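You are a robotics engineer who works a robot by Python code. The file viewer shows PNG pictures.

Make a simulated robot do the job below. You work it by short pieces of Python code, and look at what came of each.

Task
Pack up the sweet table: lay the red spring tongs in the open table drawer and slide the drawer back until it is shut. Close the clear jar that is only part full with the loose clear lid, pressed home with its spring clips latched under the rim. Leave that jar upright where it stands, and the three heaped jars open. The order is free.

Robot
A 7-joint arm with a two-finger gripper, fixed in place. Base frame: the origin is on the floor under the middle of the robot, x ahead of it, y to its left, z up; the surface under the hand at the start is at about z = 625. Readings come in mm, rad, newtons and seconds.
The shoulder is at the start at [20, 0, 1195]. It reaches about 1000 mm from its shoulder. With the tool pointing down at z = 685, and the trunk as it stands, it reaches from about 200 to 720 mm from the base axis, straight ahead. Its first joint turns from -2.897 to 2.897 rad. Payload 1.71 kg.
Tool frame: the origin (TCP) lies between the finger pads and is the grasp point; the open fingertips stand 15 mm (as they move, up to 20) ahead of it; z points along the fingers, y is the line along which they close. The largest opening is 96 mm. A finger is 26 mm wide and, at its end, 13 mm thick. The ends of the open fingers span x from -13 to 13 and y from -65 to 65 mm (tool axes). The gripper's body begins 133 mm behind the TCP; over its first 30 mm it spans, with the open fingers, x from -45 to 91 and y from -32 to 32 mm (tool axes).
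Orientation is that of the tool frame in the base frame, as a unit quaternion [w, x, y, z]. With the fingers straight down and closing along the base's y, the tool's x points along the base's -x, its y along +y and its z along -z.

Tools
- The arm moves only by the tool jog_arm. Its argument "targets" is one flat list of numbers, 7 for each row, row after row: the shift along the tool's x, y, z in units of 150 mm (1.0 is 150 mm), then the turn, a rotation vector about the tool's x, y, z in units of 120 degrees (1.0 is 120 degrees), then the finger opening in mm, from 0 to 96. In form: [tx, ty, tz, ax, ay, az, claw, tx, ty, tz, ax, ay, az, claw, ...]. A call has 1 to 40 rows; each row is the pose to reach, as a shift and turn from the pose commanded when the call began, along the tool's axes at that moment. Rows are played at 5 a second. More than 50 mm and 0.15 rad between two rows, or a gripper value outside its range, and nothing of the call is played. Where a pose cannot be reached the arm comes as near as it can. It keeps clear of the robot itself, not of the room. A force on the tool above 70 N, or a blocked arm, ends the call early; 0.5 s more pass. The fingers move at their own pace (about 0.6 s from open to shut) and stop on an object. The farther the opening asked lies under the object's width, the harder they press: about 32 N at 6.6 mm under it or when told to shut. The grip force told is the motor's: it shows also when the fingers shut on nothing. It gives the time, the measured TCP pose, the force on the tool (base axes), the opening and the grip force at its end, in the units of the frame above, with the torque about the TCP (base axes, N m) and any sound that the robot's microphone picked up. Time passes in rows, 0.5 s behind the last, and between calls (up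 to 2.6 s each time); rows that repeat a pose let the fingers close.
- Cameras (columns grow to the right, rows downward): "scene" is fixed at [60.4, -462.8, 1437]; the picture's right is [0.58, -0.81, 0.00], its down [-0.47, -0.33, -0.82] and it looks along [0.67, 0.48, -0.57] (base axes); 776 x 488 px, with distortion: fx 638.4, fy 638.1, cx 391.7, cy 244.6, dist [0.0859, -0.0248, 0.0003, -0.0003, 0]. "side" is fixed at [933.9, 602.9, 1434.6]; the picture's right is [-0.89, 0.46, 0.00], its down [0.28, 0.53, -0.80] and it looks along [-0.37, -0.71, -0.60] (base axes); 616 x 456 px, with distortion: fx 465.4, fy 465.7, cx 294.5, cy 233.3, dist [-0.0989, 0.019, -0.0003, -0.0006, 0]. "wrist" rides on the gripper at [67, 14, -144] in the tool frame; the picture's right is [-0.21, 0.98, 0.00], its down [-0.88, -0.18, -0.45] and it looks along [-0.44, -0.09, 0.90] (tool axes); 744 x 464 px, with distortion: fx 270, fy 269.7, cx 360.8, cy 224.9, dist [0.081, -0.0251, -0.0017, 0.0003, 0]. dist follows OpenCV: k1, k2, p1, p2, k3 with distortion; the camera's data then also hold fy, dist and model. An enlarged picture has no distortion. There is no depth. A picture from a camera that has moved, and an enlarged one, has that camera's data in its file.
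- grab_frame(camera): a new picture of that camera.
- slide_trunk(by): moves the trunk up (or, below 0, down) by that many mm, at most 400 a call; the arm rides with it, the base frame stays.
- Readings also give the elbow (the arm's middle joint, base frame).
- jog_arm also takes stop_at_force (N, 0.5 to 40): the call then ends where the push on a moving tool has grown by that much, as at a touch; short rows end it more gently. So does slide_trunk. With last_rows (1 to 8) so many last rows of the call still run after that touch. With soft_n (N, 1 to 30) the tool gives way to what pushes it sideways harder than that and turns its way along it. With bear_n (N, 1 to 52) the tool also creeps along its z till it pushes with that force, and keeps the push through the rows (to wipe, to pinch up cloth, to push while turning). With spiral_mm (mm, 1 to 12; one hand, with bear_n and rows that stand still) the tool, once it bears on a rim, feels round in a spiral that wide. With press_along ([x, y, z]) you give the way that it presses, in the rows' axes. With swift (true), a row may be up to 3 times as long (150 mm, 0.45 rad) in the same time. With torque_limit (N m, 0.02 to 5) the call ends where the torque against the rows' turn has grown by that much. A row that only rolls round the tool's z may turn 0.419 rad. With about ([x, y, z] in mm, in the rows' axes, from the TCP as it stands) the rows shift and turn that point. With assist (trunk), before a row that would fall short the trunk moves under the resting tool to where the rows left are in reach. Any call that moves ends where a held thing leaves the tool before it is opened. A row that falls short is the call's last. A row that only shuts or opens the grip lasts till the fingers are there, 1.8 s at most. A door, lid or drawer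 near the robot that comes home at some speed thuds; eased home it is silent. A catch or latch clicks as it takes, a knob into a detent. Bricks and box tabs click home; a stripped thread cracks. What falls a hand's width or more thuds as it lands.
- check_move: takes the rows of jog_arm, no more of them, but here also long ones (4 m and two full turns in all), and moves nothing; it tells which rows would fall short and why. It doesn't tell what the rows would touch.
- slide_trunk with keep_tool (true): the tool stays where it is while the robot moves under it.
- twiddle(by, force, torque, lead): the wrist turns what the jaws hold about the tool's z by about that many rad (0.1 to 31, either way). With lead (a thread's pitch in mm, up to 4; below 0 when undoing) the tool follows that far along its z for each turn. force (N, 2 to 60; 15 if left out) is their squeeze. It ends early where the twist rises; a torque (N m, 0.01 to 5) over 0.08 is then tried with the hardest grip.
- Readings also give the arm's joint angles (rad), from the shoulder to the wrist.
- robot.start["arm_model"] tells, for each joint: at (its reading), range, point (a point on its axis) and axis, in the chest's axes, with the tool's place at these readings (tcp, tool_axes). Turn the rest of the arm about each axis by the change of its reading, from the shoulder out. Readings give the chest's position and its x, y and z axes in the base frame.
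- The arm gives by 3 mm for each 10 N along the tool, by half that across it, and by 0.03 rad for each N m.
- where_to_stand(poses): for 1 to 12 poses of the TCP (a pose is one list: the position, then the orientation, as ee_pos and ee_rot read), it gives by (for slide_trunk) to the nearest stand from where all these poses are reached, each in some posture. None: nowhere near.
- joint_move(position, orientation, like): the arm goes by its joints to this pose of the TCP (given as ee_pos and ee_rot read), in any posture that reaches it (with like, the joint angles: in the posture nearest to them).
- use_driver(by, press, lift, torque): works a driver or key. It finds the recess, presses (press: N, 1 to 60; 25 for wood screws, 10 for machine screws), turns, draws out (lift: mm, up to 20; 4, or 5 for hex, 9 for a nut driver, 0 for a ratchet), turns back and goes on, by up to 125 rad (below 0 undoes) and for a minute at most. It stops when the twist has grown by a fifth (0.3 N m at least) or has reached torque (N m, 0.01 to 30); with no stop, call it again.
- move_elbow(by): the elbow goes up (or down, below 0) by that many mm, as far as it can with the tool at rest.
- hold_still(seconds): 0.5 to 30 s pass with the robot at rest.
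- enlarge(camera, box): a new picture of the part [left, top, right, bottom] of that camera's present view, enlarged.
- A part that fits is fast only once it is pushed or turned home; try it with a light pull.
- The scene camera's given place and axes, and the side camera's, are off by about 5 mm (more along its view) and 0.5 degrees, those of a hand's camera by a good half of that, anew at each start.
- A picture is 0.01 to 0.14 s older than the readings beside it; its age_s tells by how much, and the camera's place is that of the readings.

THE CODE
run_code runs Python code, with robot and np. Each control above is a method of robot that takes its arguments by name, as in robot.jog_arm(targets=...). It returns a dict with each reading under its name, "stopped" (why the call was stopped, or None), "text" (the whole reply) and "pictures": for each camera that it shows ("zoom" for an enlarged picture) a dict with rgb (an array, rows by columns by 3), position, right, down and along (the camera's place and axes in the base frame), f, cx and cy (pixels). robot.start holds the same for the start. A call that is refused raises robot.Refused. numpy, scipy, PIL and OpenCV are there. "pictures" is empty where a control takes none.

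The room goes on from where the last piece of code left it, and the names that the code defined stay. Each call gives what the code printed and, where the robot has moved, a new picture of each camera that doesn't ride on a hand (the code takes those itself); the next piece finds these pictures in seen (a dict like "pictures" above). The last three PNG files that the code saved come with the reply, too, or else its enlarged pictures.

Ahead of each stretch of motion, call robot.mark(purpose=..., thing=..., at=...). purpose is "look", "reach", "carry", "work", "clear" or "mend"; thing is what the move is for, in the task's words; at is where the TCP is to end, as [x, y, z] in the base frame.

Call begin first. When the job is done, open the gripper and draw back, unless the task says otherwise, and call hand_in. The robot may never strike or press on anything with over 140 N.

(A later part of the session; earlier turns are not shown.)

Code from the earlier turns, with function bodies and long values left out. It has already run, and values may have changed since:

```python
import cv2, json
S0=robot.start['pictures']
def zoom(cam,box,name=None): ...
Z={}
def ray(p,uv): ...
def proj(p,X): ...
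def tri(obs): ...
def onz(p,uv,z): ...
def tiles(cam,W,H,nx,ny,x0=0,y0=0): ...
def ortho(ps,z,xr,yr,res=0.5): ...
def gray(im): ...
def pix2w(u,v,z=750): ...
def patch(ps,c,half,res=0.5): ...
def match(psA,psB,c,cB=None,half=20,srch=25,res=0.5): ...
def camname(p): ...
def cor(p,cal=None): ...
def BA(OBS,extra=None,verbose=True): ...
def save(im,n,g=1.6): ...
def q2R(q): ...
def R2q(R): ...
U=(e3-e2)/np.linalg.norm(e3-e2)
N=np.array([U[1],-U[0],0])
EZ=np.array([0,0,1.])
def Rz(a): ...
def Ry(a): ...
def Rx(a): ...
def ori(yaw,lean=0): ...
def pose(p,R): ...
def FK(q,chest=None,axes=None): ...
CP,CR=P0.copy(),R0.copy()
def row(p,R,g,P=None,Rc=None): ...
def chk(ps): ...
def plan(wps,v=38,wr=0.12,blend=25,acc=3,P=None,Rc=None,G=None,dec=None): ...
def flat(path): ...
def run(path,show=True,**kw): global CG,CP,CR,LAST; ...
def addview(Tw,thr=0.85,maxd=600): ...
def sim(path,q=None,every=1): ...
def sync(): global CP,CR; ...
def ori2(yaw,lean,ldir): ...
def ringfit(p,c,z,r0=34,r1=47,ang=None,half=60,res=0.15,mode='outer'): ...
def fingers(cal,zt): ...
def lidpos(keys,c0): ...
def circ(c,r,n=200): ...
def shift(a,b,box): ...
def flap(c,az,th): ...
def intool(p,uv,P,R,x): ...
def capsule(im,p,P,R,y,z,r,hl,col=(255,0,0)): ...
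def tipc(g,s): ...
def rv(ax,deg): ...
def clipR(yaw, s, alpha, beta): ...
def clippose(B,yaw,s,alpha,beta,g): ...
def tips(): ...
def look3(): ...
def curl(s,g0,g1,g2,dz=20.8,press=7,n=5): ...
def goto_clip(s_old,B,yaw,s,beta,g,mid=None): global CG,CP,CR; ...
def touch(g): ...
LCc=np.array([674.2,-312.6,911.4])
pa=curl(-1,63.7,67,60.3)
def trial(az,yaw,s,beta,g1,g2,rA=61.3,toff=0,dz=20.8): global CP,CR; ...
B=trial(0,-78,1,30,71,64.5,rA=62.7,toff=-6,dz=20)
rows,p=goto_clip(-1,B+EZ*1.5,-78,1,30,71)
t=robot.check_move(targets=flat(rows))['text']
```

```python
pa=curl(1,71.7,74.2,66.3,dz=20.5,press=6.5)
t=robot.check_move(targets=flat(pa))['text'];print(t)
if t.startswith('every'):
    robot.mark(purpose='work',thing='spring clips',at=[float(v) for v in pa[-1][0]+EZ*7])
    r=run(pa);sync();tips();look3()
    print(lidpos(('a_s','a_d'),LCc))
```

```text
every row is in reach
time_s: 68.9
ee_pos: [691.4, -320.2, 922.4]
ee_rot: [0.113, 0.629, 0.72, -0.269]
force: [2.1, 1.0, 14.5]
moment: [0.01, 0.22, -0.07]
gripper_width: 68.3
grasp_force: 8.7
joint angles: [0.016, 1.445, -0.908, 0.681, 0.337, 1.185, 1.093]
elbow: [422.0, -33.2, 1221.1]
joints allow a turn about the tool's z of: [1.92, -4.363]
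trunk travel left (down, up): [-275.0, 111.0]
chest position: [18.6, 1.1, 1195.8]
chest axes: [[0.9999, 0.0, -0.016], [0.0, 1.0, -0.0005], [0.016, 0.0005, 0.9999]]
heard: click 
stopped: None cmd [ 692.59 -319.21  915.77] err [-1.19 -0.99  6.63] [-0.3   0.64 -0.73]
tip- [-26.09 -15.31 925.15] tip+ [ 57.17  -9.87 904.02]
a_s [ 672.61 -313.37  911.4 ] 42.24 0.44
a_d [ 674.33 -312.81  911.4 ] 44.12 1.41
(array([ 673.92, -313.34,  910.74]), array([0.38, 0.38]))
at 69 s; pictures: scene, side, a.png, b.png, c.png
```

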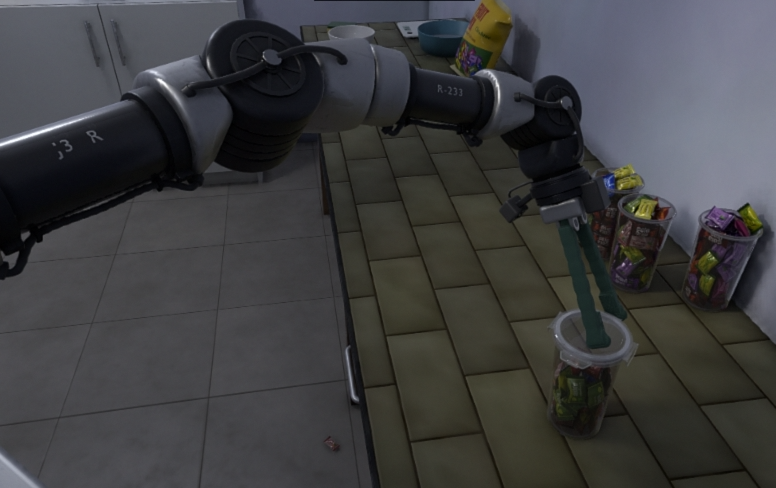

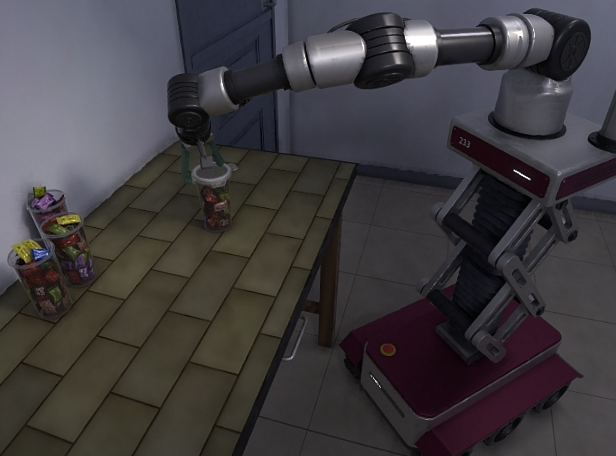

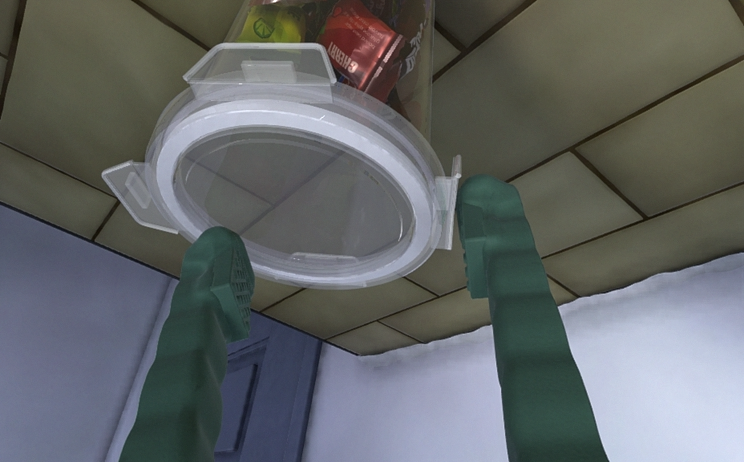

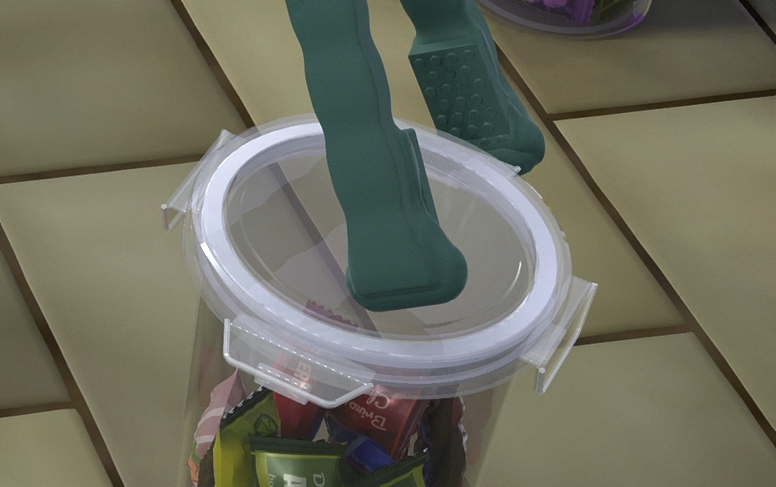

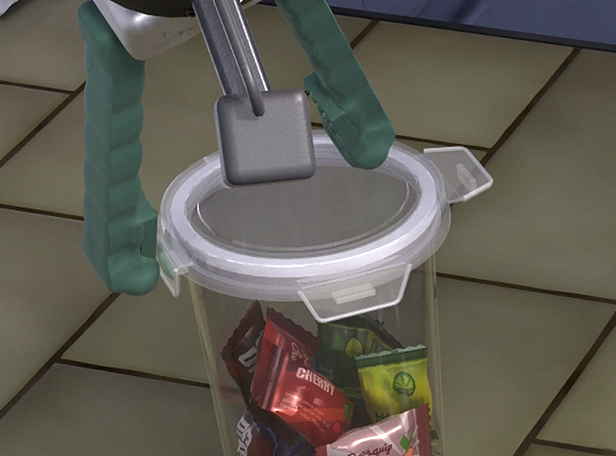

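```python
LCc=np.array([673.6,-312.8,911.4])
B=LCc+[19.5,0,0];B[2]=922.2+0.7+1.5
rows,p=goto_clip(1,B,-90,-1,8,64)
t=robot.check_move(targets=flat(rows))['text'];print(t)
if t.startswith('every'):
    robot.mark(purpose='reach',thing='spring clips',at=[float(v) for v in p])
    r=run(rows);sync();tips()
    touch(64);look3();print(lidpos(('a_s','a_d','a_w'),LCc))
```

```text
[-24.2 -14.7 921. ] [ 65.9  -7.5 899.2] 75.3
[-24.2 -14.7 929. ] [ 66.4  -5.8 909.9] 75.3
[-24.7 -14.7 939.1] [ 67.6  -0.6 928.3] 76.3
[-25.7 -12.4 937.1] [ 55.   -1.7 929.6] 64.0
[-39.6  -8.  936.7] [ 41.8  -0.9 933. ] 64.0
[-53.2  -3.4 936.7] [ 28.5  -0.3 936.2] 64.0
[-61.7  -0.4 933.3] [ 20.1  -0.  934.6] 64.0
[-62.3  -0.2 926. ] [ 19.5   0.  927.4] 64.0
every row is in reach
time_s: 70.9
ee_pos: [653.4, -310.0, 935.4]
ee_rot: [0.06, 0.708, 0.703, -0.041]
force: [-0.1, 0.7, 0.1]
moment: [-0.06, 0.04, 0.04]
gripper_width: 64.5
grasp_force: 0.0
joint angles: [0.124, 1.131, -0.639, 1.141, 0.578, 0.937, 0.834]
elbow: [392.5, -66.9, 1338.8]
joints allow a turn about the tool's z of: [2.269, -4.538]
trunk travel left (down, up): [-275.0, 111.0]
chest position: [20.5, -1.2, 1194.9]
chest axes: [[0.9999, 0.0, -0.017], [0.0, 1.0, -0.0004], [0.017, 0.0004, 0.9999]] 
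stopped: None cmd [ 652.04 -311.53  936.41] err [ 1.36  1.53 -1.01] [-0.18 -0.57 -0.44]
tip- [-61.07   1.62 924.61] tip+ [ 21.19   1.2  926.86]
time_s: 72.7
ee_pos: [652.7, -311.1, 931.5]
ee_rot: [0.061, 0.708, 0.702, -0.041]
force: [0.1, -0.1, 1.8]
moment: [0.03, -0.07, 0.04]
gripper_width: 64.5
grasp_force: 0.0
joint angles: [0.127, 1.138, -0.634, 1.145, 0.579, 0.925, 0.833]
elbow: [392.3, -71.3, 1336.3]
joints allow a turn about the tool's z of: [2.269, -4.538]
trunk travel left (down, up): [-275.0, 111.0]
chest position: [20.0, -1.5, 1194.9]
chest axes: [[0.9999, 0.0, -0.0166], [0.0, 1.0, 0.0], [0.0166, 0.0, 0.9999]]
stopped in row 7: the force on the tool changed by as much as was asked; the commanded pose now lies on the row's line, as far along as the tool got 
stopped: stopped in row 7: the force on the tool changed by as much as was asked; the commanded pose now lies on the row's line, as far along as the tool got cmd [ 653.4 -310.   923.4] err [-0.7 -1.1  8.1] [-0.09 -0.09 -0.08]
tip- [-61.76   0.56 920.65] tip+ [ 20.5    0.03 923.02]
a_s [ 674.03 -312.91  911.4 ] 41.99 0.17
a_d [ 673.31 -312.77  911.4 ] 42.25 0.18
a_w [ 675.15 -312.76  911.4 ] 42.36 0.13
(array([ 674.25, -312.69,  911.46]), array([0.25, 0.85, 0.89]))
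at 73 s; pictures: scene, side, a.png, b.png, c.png
```

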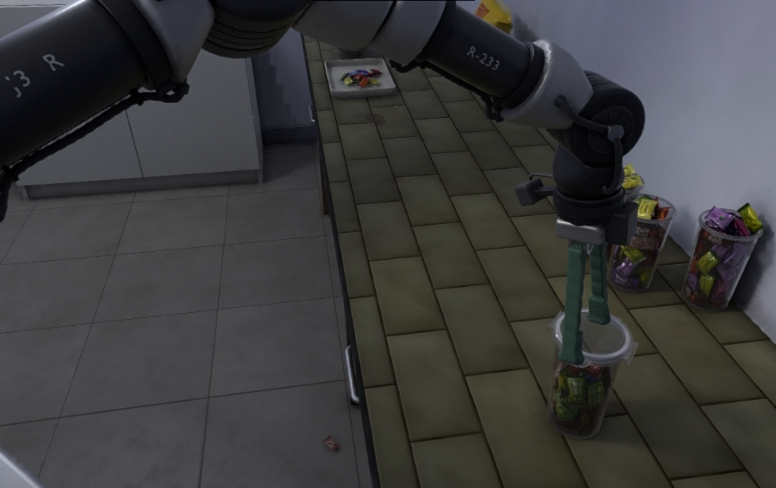

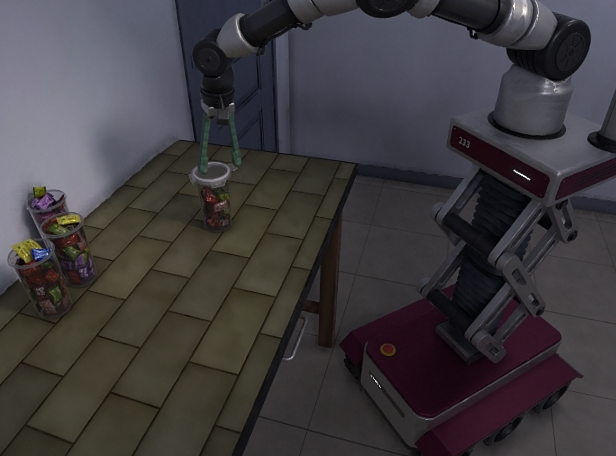

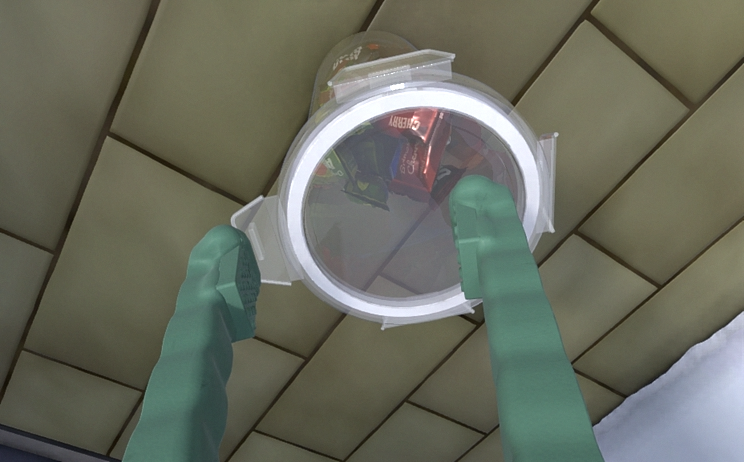

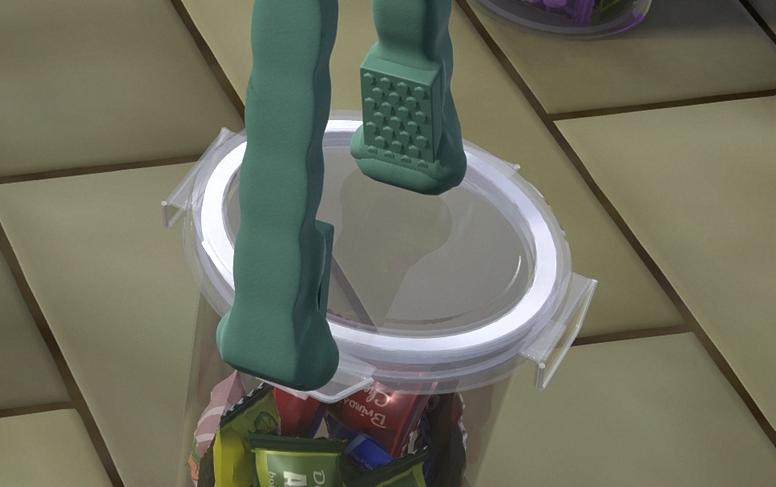

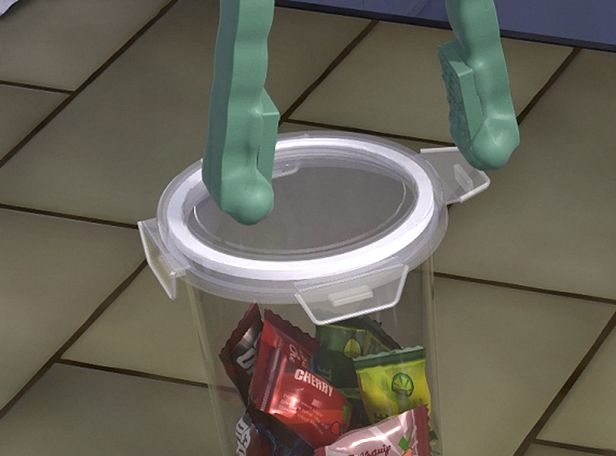

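```python
pa=curl(-1,64.5,64,57.8)
t=robot.check_move(targets=flat(pa))['text'];print(t)
if t.startswith('every'):
    robot.mark(purpose='work',thing='spring clips',at=[float(v) for v in pa[-1][0]+EZ*7])
    r=run(pa);sync();tips();look3()
```

```text
every row is in reach
time_s: 76.0
ee_pos: [651.9, -311.3, 922.6]
ee_rot: [0.152, 0.693, 0.703, 0.052]
force: [-0.5, 0.4, 1.9]
moment: [0.06, -0.06, -0.02]
gripper_width: 57.9
grasp_force: 0.3
joint angles: [0.229, 0.993, -0.414, 1.445, 0.75, 0.504, 0.531]
elbow: [366.3, -95.1, 1386.4]
joints allow a turn about the tool's z of: [2.618, -4.712]
trunk travel left (down, up): [-275.0, 111.0]
chest position: [19.9, -0.3, 1194.3]
chest axes: [[0.9999, 0.0, -0.0164], [0.0, 1.0, -0.0002], [0.0164, 0.0002, 0.9999]]
heard: click
stopped in row 9: the held thing left the tool; the commanded pose is now the measured one 
stopped: stopped in row 9: the held thing left the tool; the commanded pose is now the measured one cmd [ 651.77 -312.44  915.27] err [0.13 1.14 7.33] [ 0.12 -1.05  0.39]
tip- [-55.03  -1.22 902.08] tip+ [ 17.52   1.38 923.56]
at 76 s; pictures: scene, side, a.png, b.png, c.png
```

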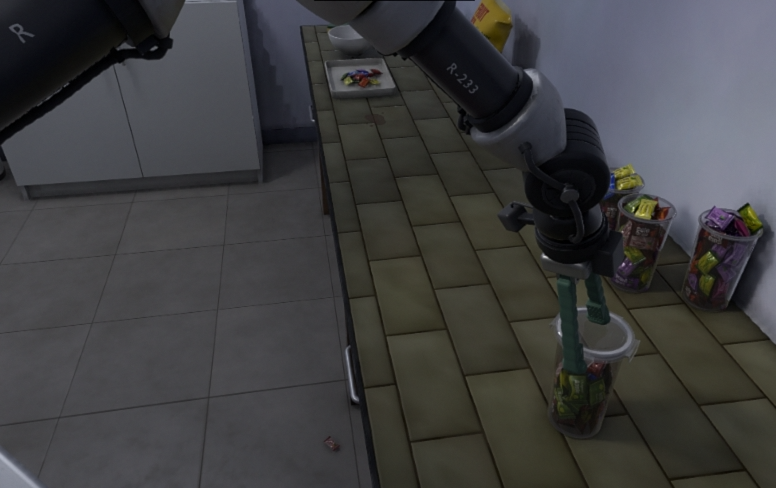

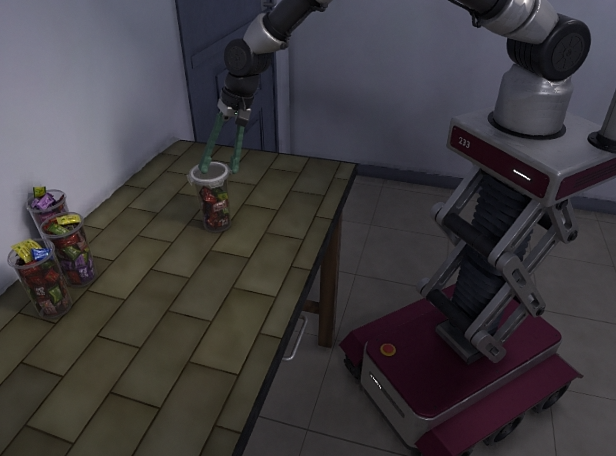

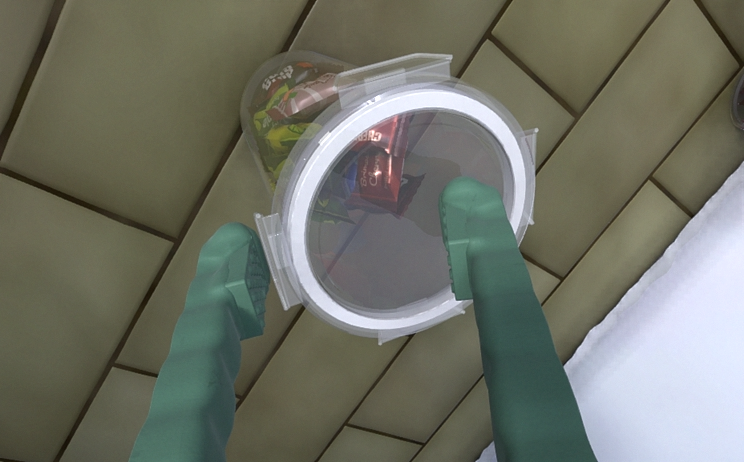

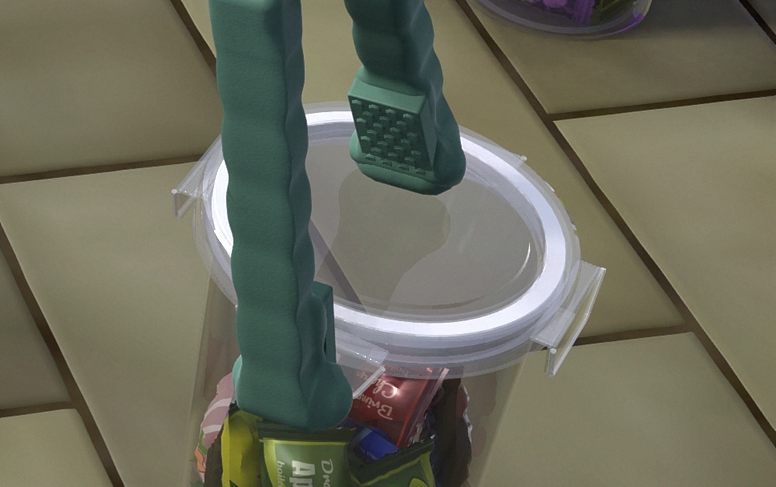

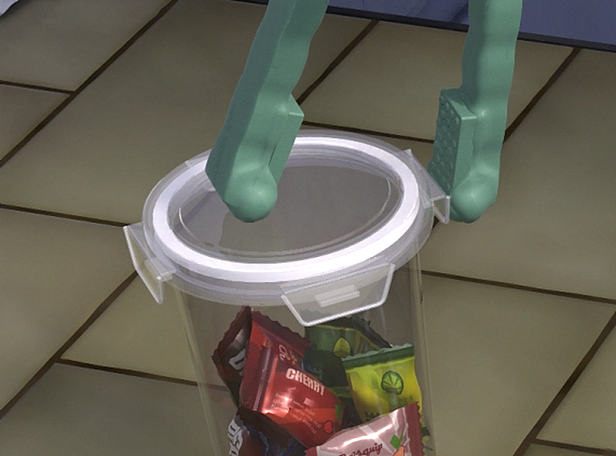

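```python
print(lidpos(('a_s','a_d','a_w'),LCc+[4,0,1]))
Z['jb1']=zoom('scene',[520,370,650,450]);Z['jb1d']=zoom('side',[180,190,250,240])
save(np.hstack([Z['jb0']['rgb'][:,130:600],Z['jb1']['rgb'][:,130:600]]),'a.png',2)
save(np.hstack([Z['jb0d']['rgb'][:,100:520],Z['jb1d']['rgb'][:,100:520]]),'b.png',2)
```

```text
a_s [ 678.59 -313.99  912.4 ] 41.23 0.71
a_d [ 678.11 -313.41  912.4 ] 43.09 0.68
a_w [ 676.85 -313.2   912.4 ] 42.28 0.4
(array([ 677.8 , -313.84,  912.2 ]), array([0.74, 0.23, 0.87]))
at 76 s; pictures: a.png, b.png
```

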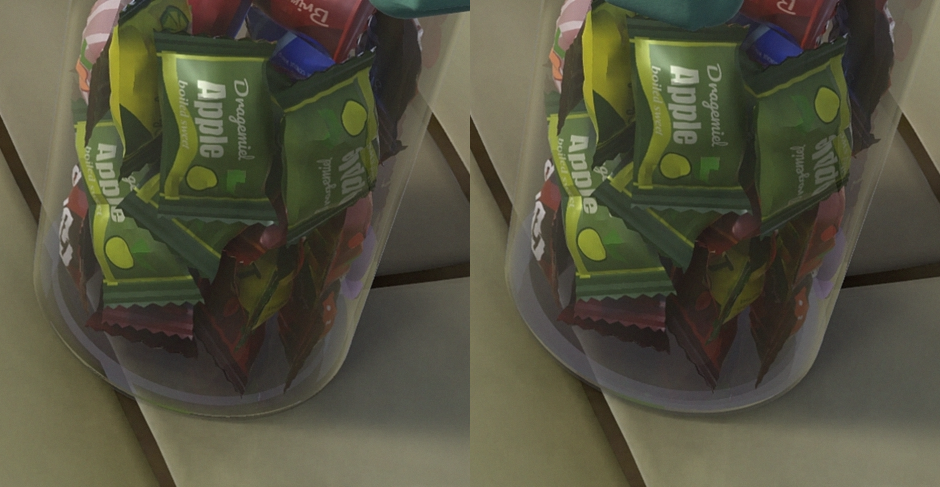

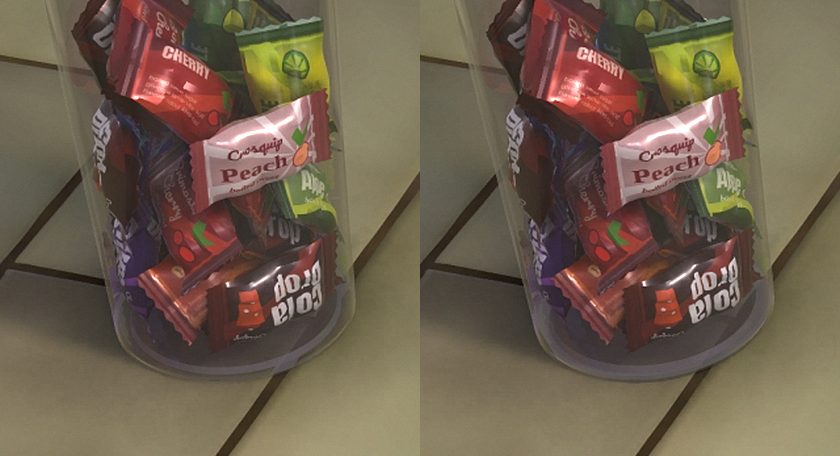

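```python
END=CP+[-85,50,110]
robot.mark(purpose='clear',thing='clear jar',at=[float(v) for v in END])
rows=[(CP+[-2,0.4,0.3],CR,57.8),(CP+[-4.5,0.8,1.2],CR,57.8),(CP+[-8,1,5],CR,62),(CP+[-12,1,14],CR,68),(CP+[-18,3,32],CR,74)]
rows+=plan([(END,CR,96)],v=32,acc=0,dec=3,P=rows[-1][0],Rc=CR,G=74)
r=run(rows);sync()
Z['a_s']=zoom('scene',[520,285,670,385]);save(Z['a_s']['rgb'],'b.png',1.8)
Z['a_d']=zoom('side',[170,145,255,205]);save(Z['a_d']['rgb'],'c.png',1.8)
Wf=robot.grab_frame(camera='wrist')['pictures']['wrist'];u,v=proj(cor(Wf),LCc)[0]
Z['a_w']=zoom('wrist',[int(u-100),int(v-80),int(u+100),int(v+70)]);save(Z['a_w']['rgb'],'a.png',1.8)
print(lidpos(('a_s','a_d','a_w'),LCc))
```

```text
time_s: 78.5
ee_pos: [568.1, -263.1, 1032.4]
ee_rot: [0.153, 0.694, 0.702, 0.053]
force: [0.3, -0.5, -0.6]
moment: [-0.01, -0.04, 0.02]
gripper_width: 95.4
grasp_force: 0.0
joint angles: [0.112, 0.634, -0.487, 1.831, 0.682, 0.476, 0.522]
elbow: [285.4, -49.3, 1499.6]
joints allow a turn about the tool's z of: [2.793, -5.061]
trunk travel left (down, up): [-275.0, 111.0]
chest position: [20.0, -0.6, 1194.4]
chest axes: [[0.9999, 0.0, -0.0165], [0.0, 1.0, 0.0001], [0.0165, -0.0001, 0.9999]] 
stopped: None cmd [ 566.9 -261.3 1032.6] err [ 1.2 -1.8 -0.2] [ 0.02 -0.17 -0.15]
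a_s [ 674.65 -313.41  911.4 ] 42.03 0.08
a_d [ 674.03 -313.32  911.4 ] 42.24 0.12
a_w [ 674.88 -313.94  911.4 ] 43.12 0.56
(array([ 674.36, -313.46,  911.67]), array([0.04, 0.43, 0.39]))
at 78 s; pictures: scene, side, b.png, c.png, a.png
```

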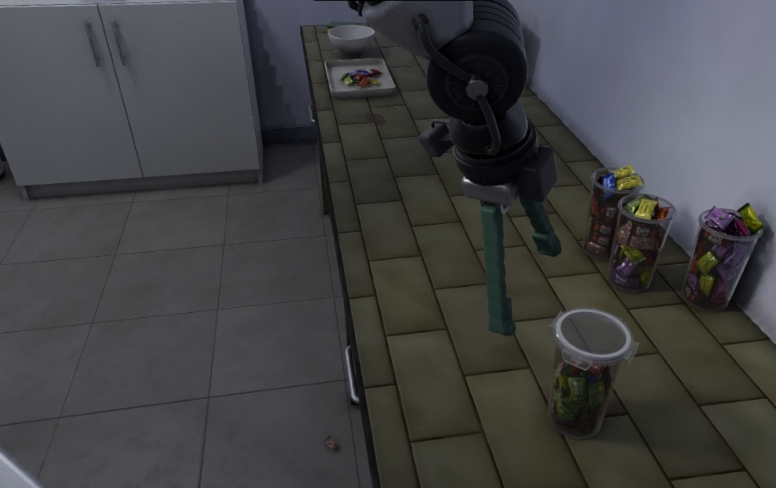

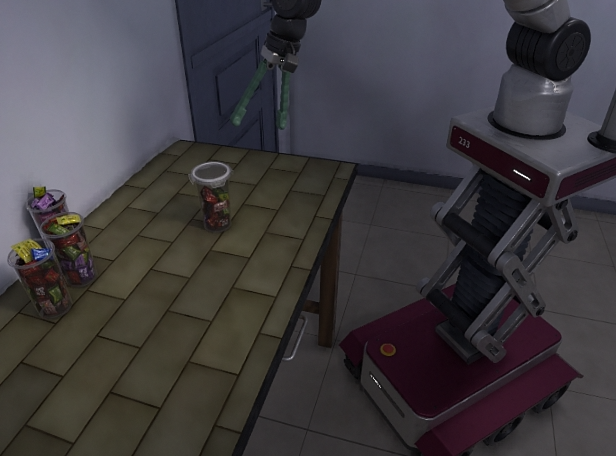

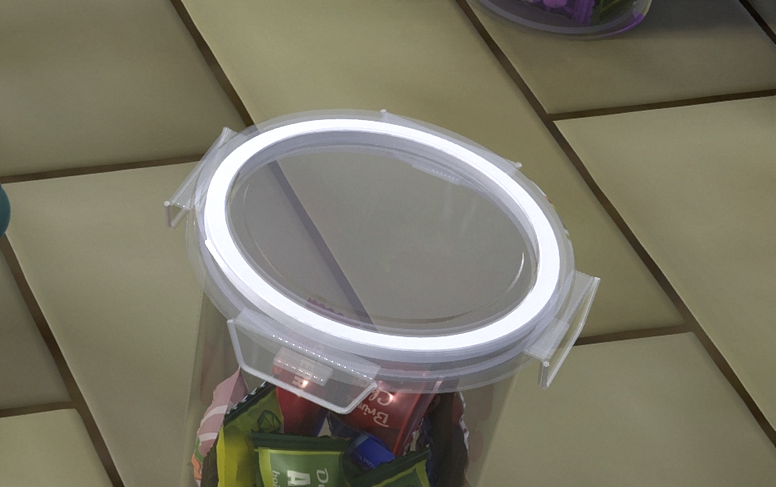

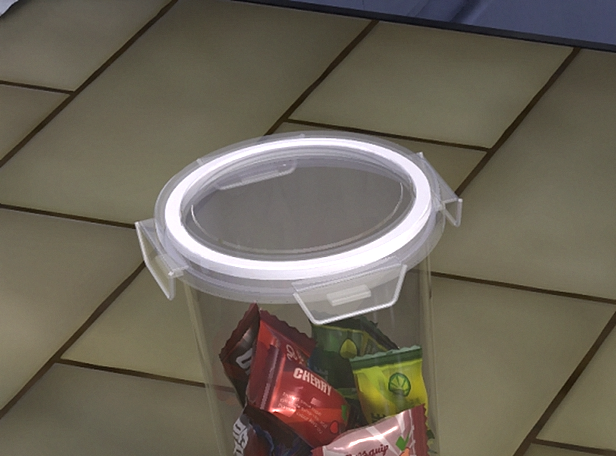

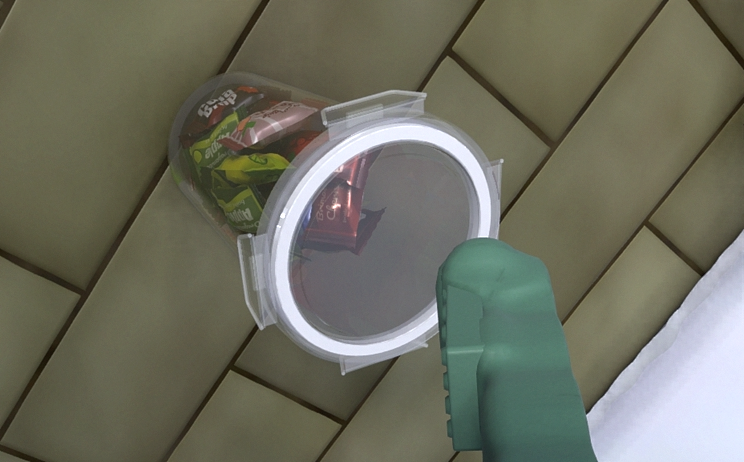

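```python
c=np.array([674.36,-313.4,911.6]);ims=[]
for k in('a_s','a_d'):
    im=np.clip(Z[k]['rgb']*1.6,0,255).astype(np.uint8)
    for az in(0,90,180,270):
        Fp=flap(c,az-1,90)+Rz(az-1)@[1.3,0,0]+EZ*0.5
        for uv in proj(cor(Z[k]),Fp): cv2.circle(im,(int(uv[0]),int(uv[1])),3,(255,0,0),1)
    ims.append(im[:450,100:616])
save(np.hstack(ims),'a.png',1)
hs=zoom('scene',[310,320,410,420]);hd=zoom('side',[255,290,345,380])
ims=[]
for p in(hs,hd):
    im=np.clip(p['rgb']*1.8,0,255).astype(np.uint8)
    for uv in proj(cor(p),np.array([U*u_+N*424+EZ*671 for u_ in(414,526)])): cv2.circle(im,(int(uv[0]),int(uv[1])),3,(255,0,0),1)
    ims.append(im[:450,100:616])
save(np.hstack(ims),'b.png',1)
now=robot.grab_frame(camera='scene')['pictures']['scene']['rgb']
save(cv2.resize(np.hstack([S0['scene']['rgb'][150:450,530:776],now[150:450,530:776]]),None,fx=2,fy=2),'c.png',1.6)
```

```text
at 78 s; pictures: a.png, b.png, c.png
```

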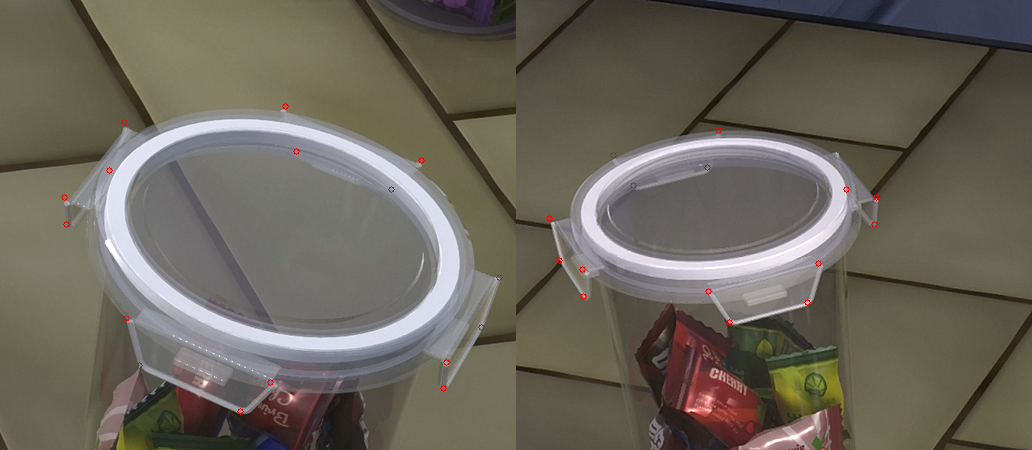

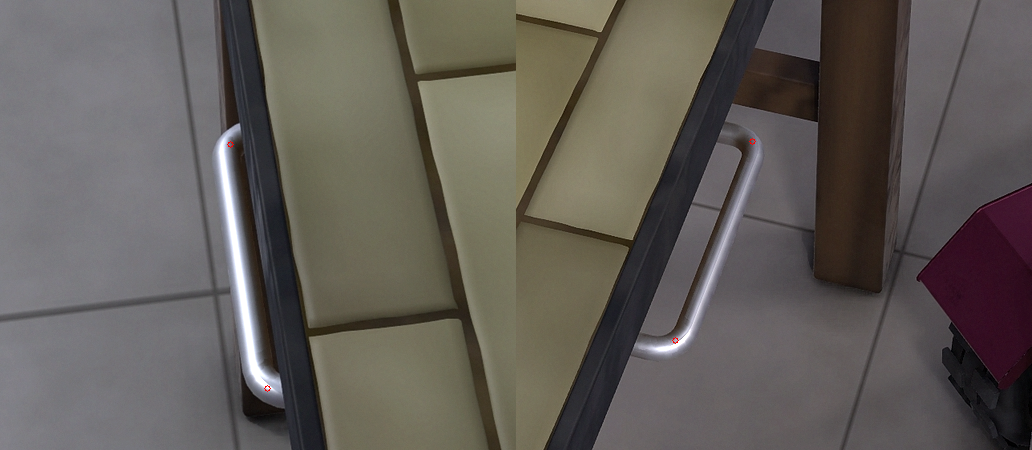

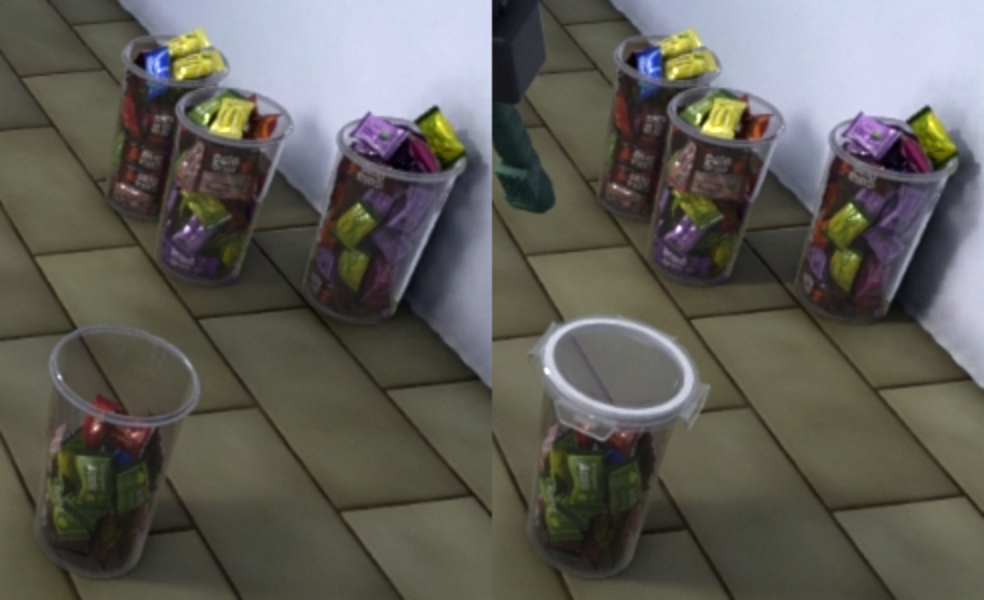

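Request:
hand_in()

```text
Handed in.
```

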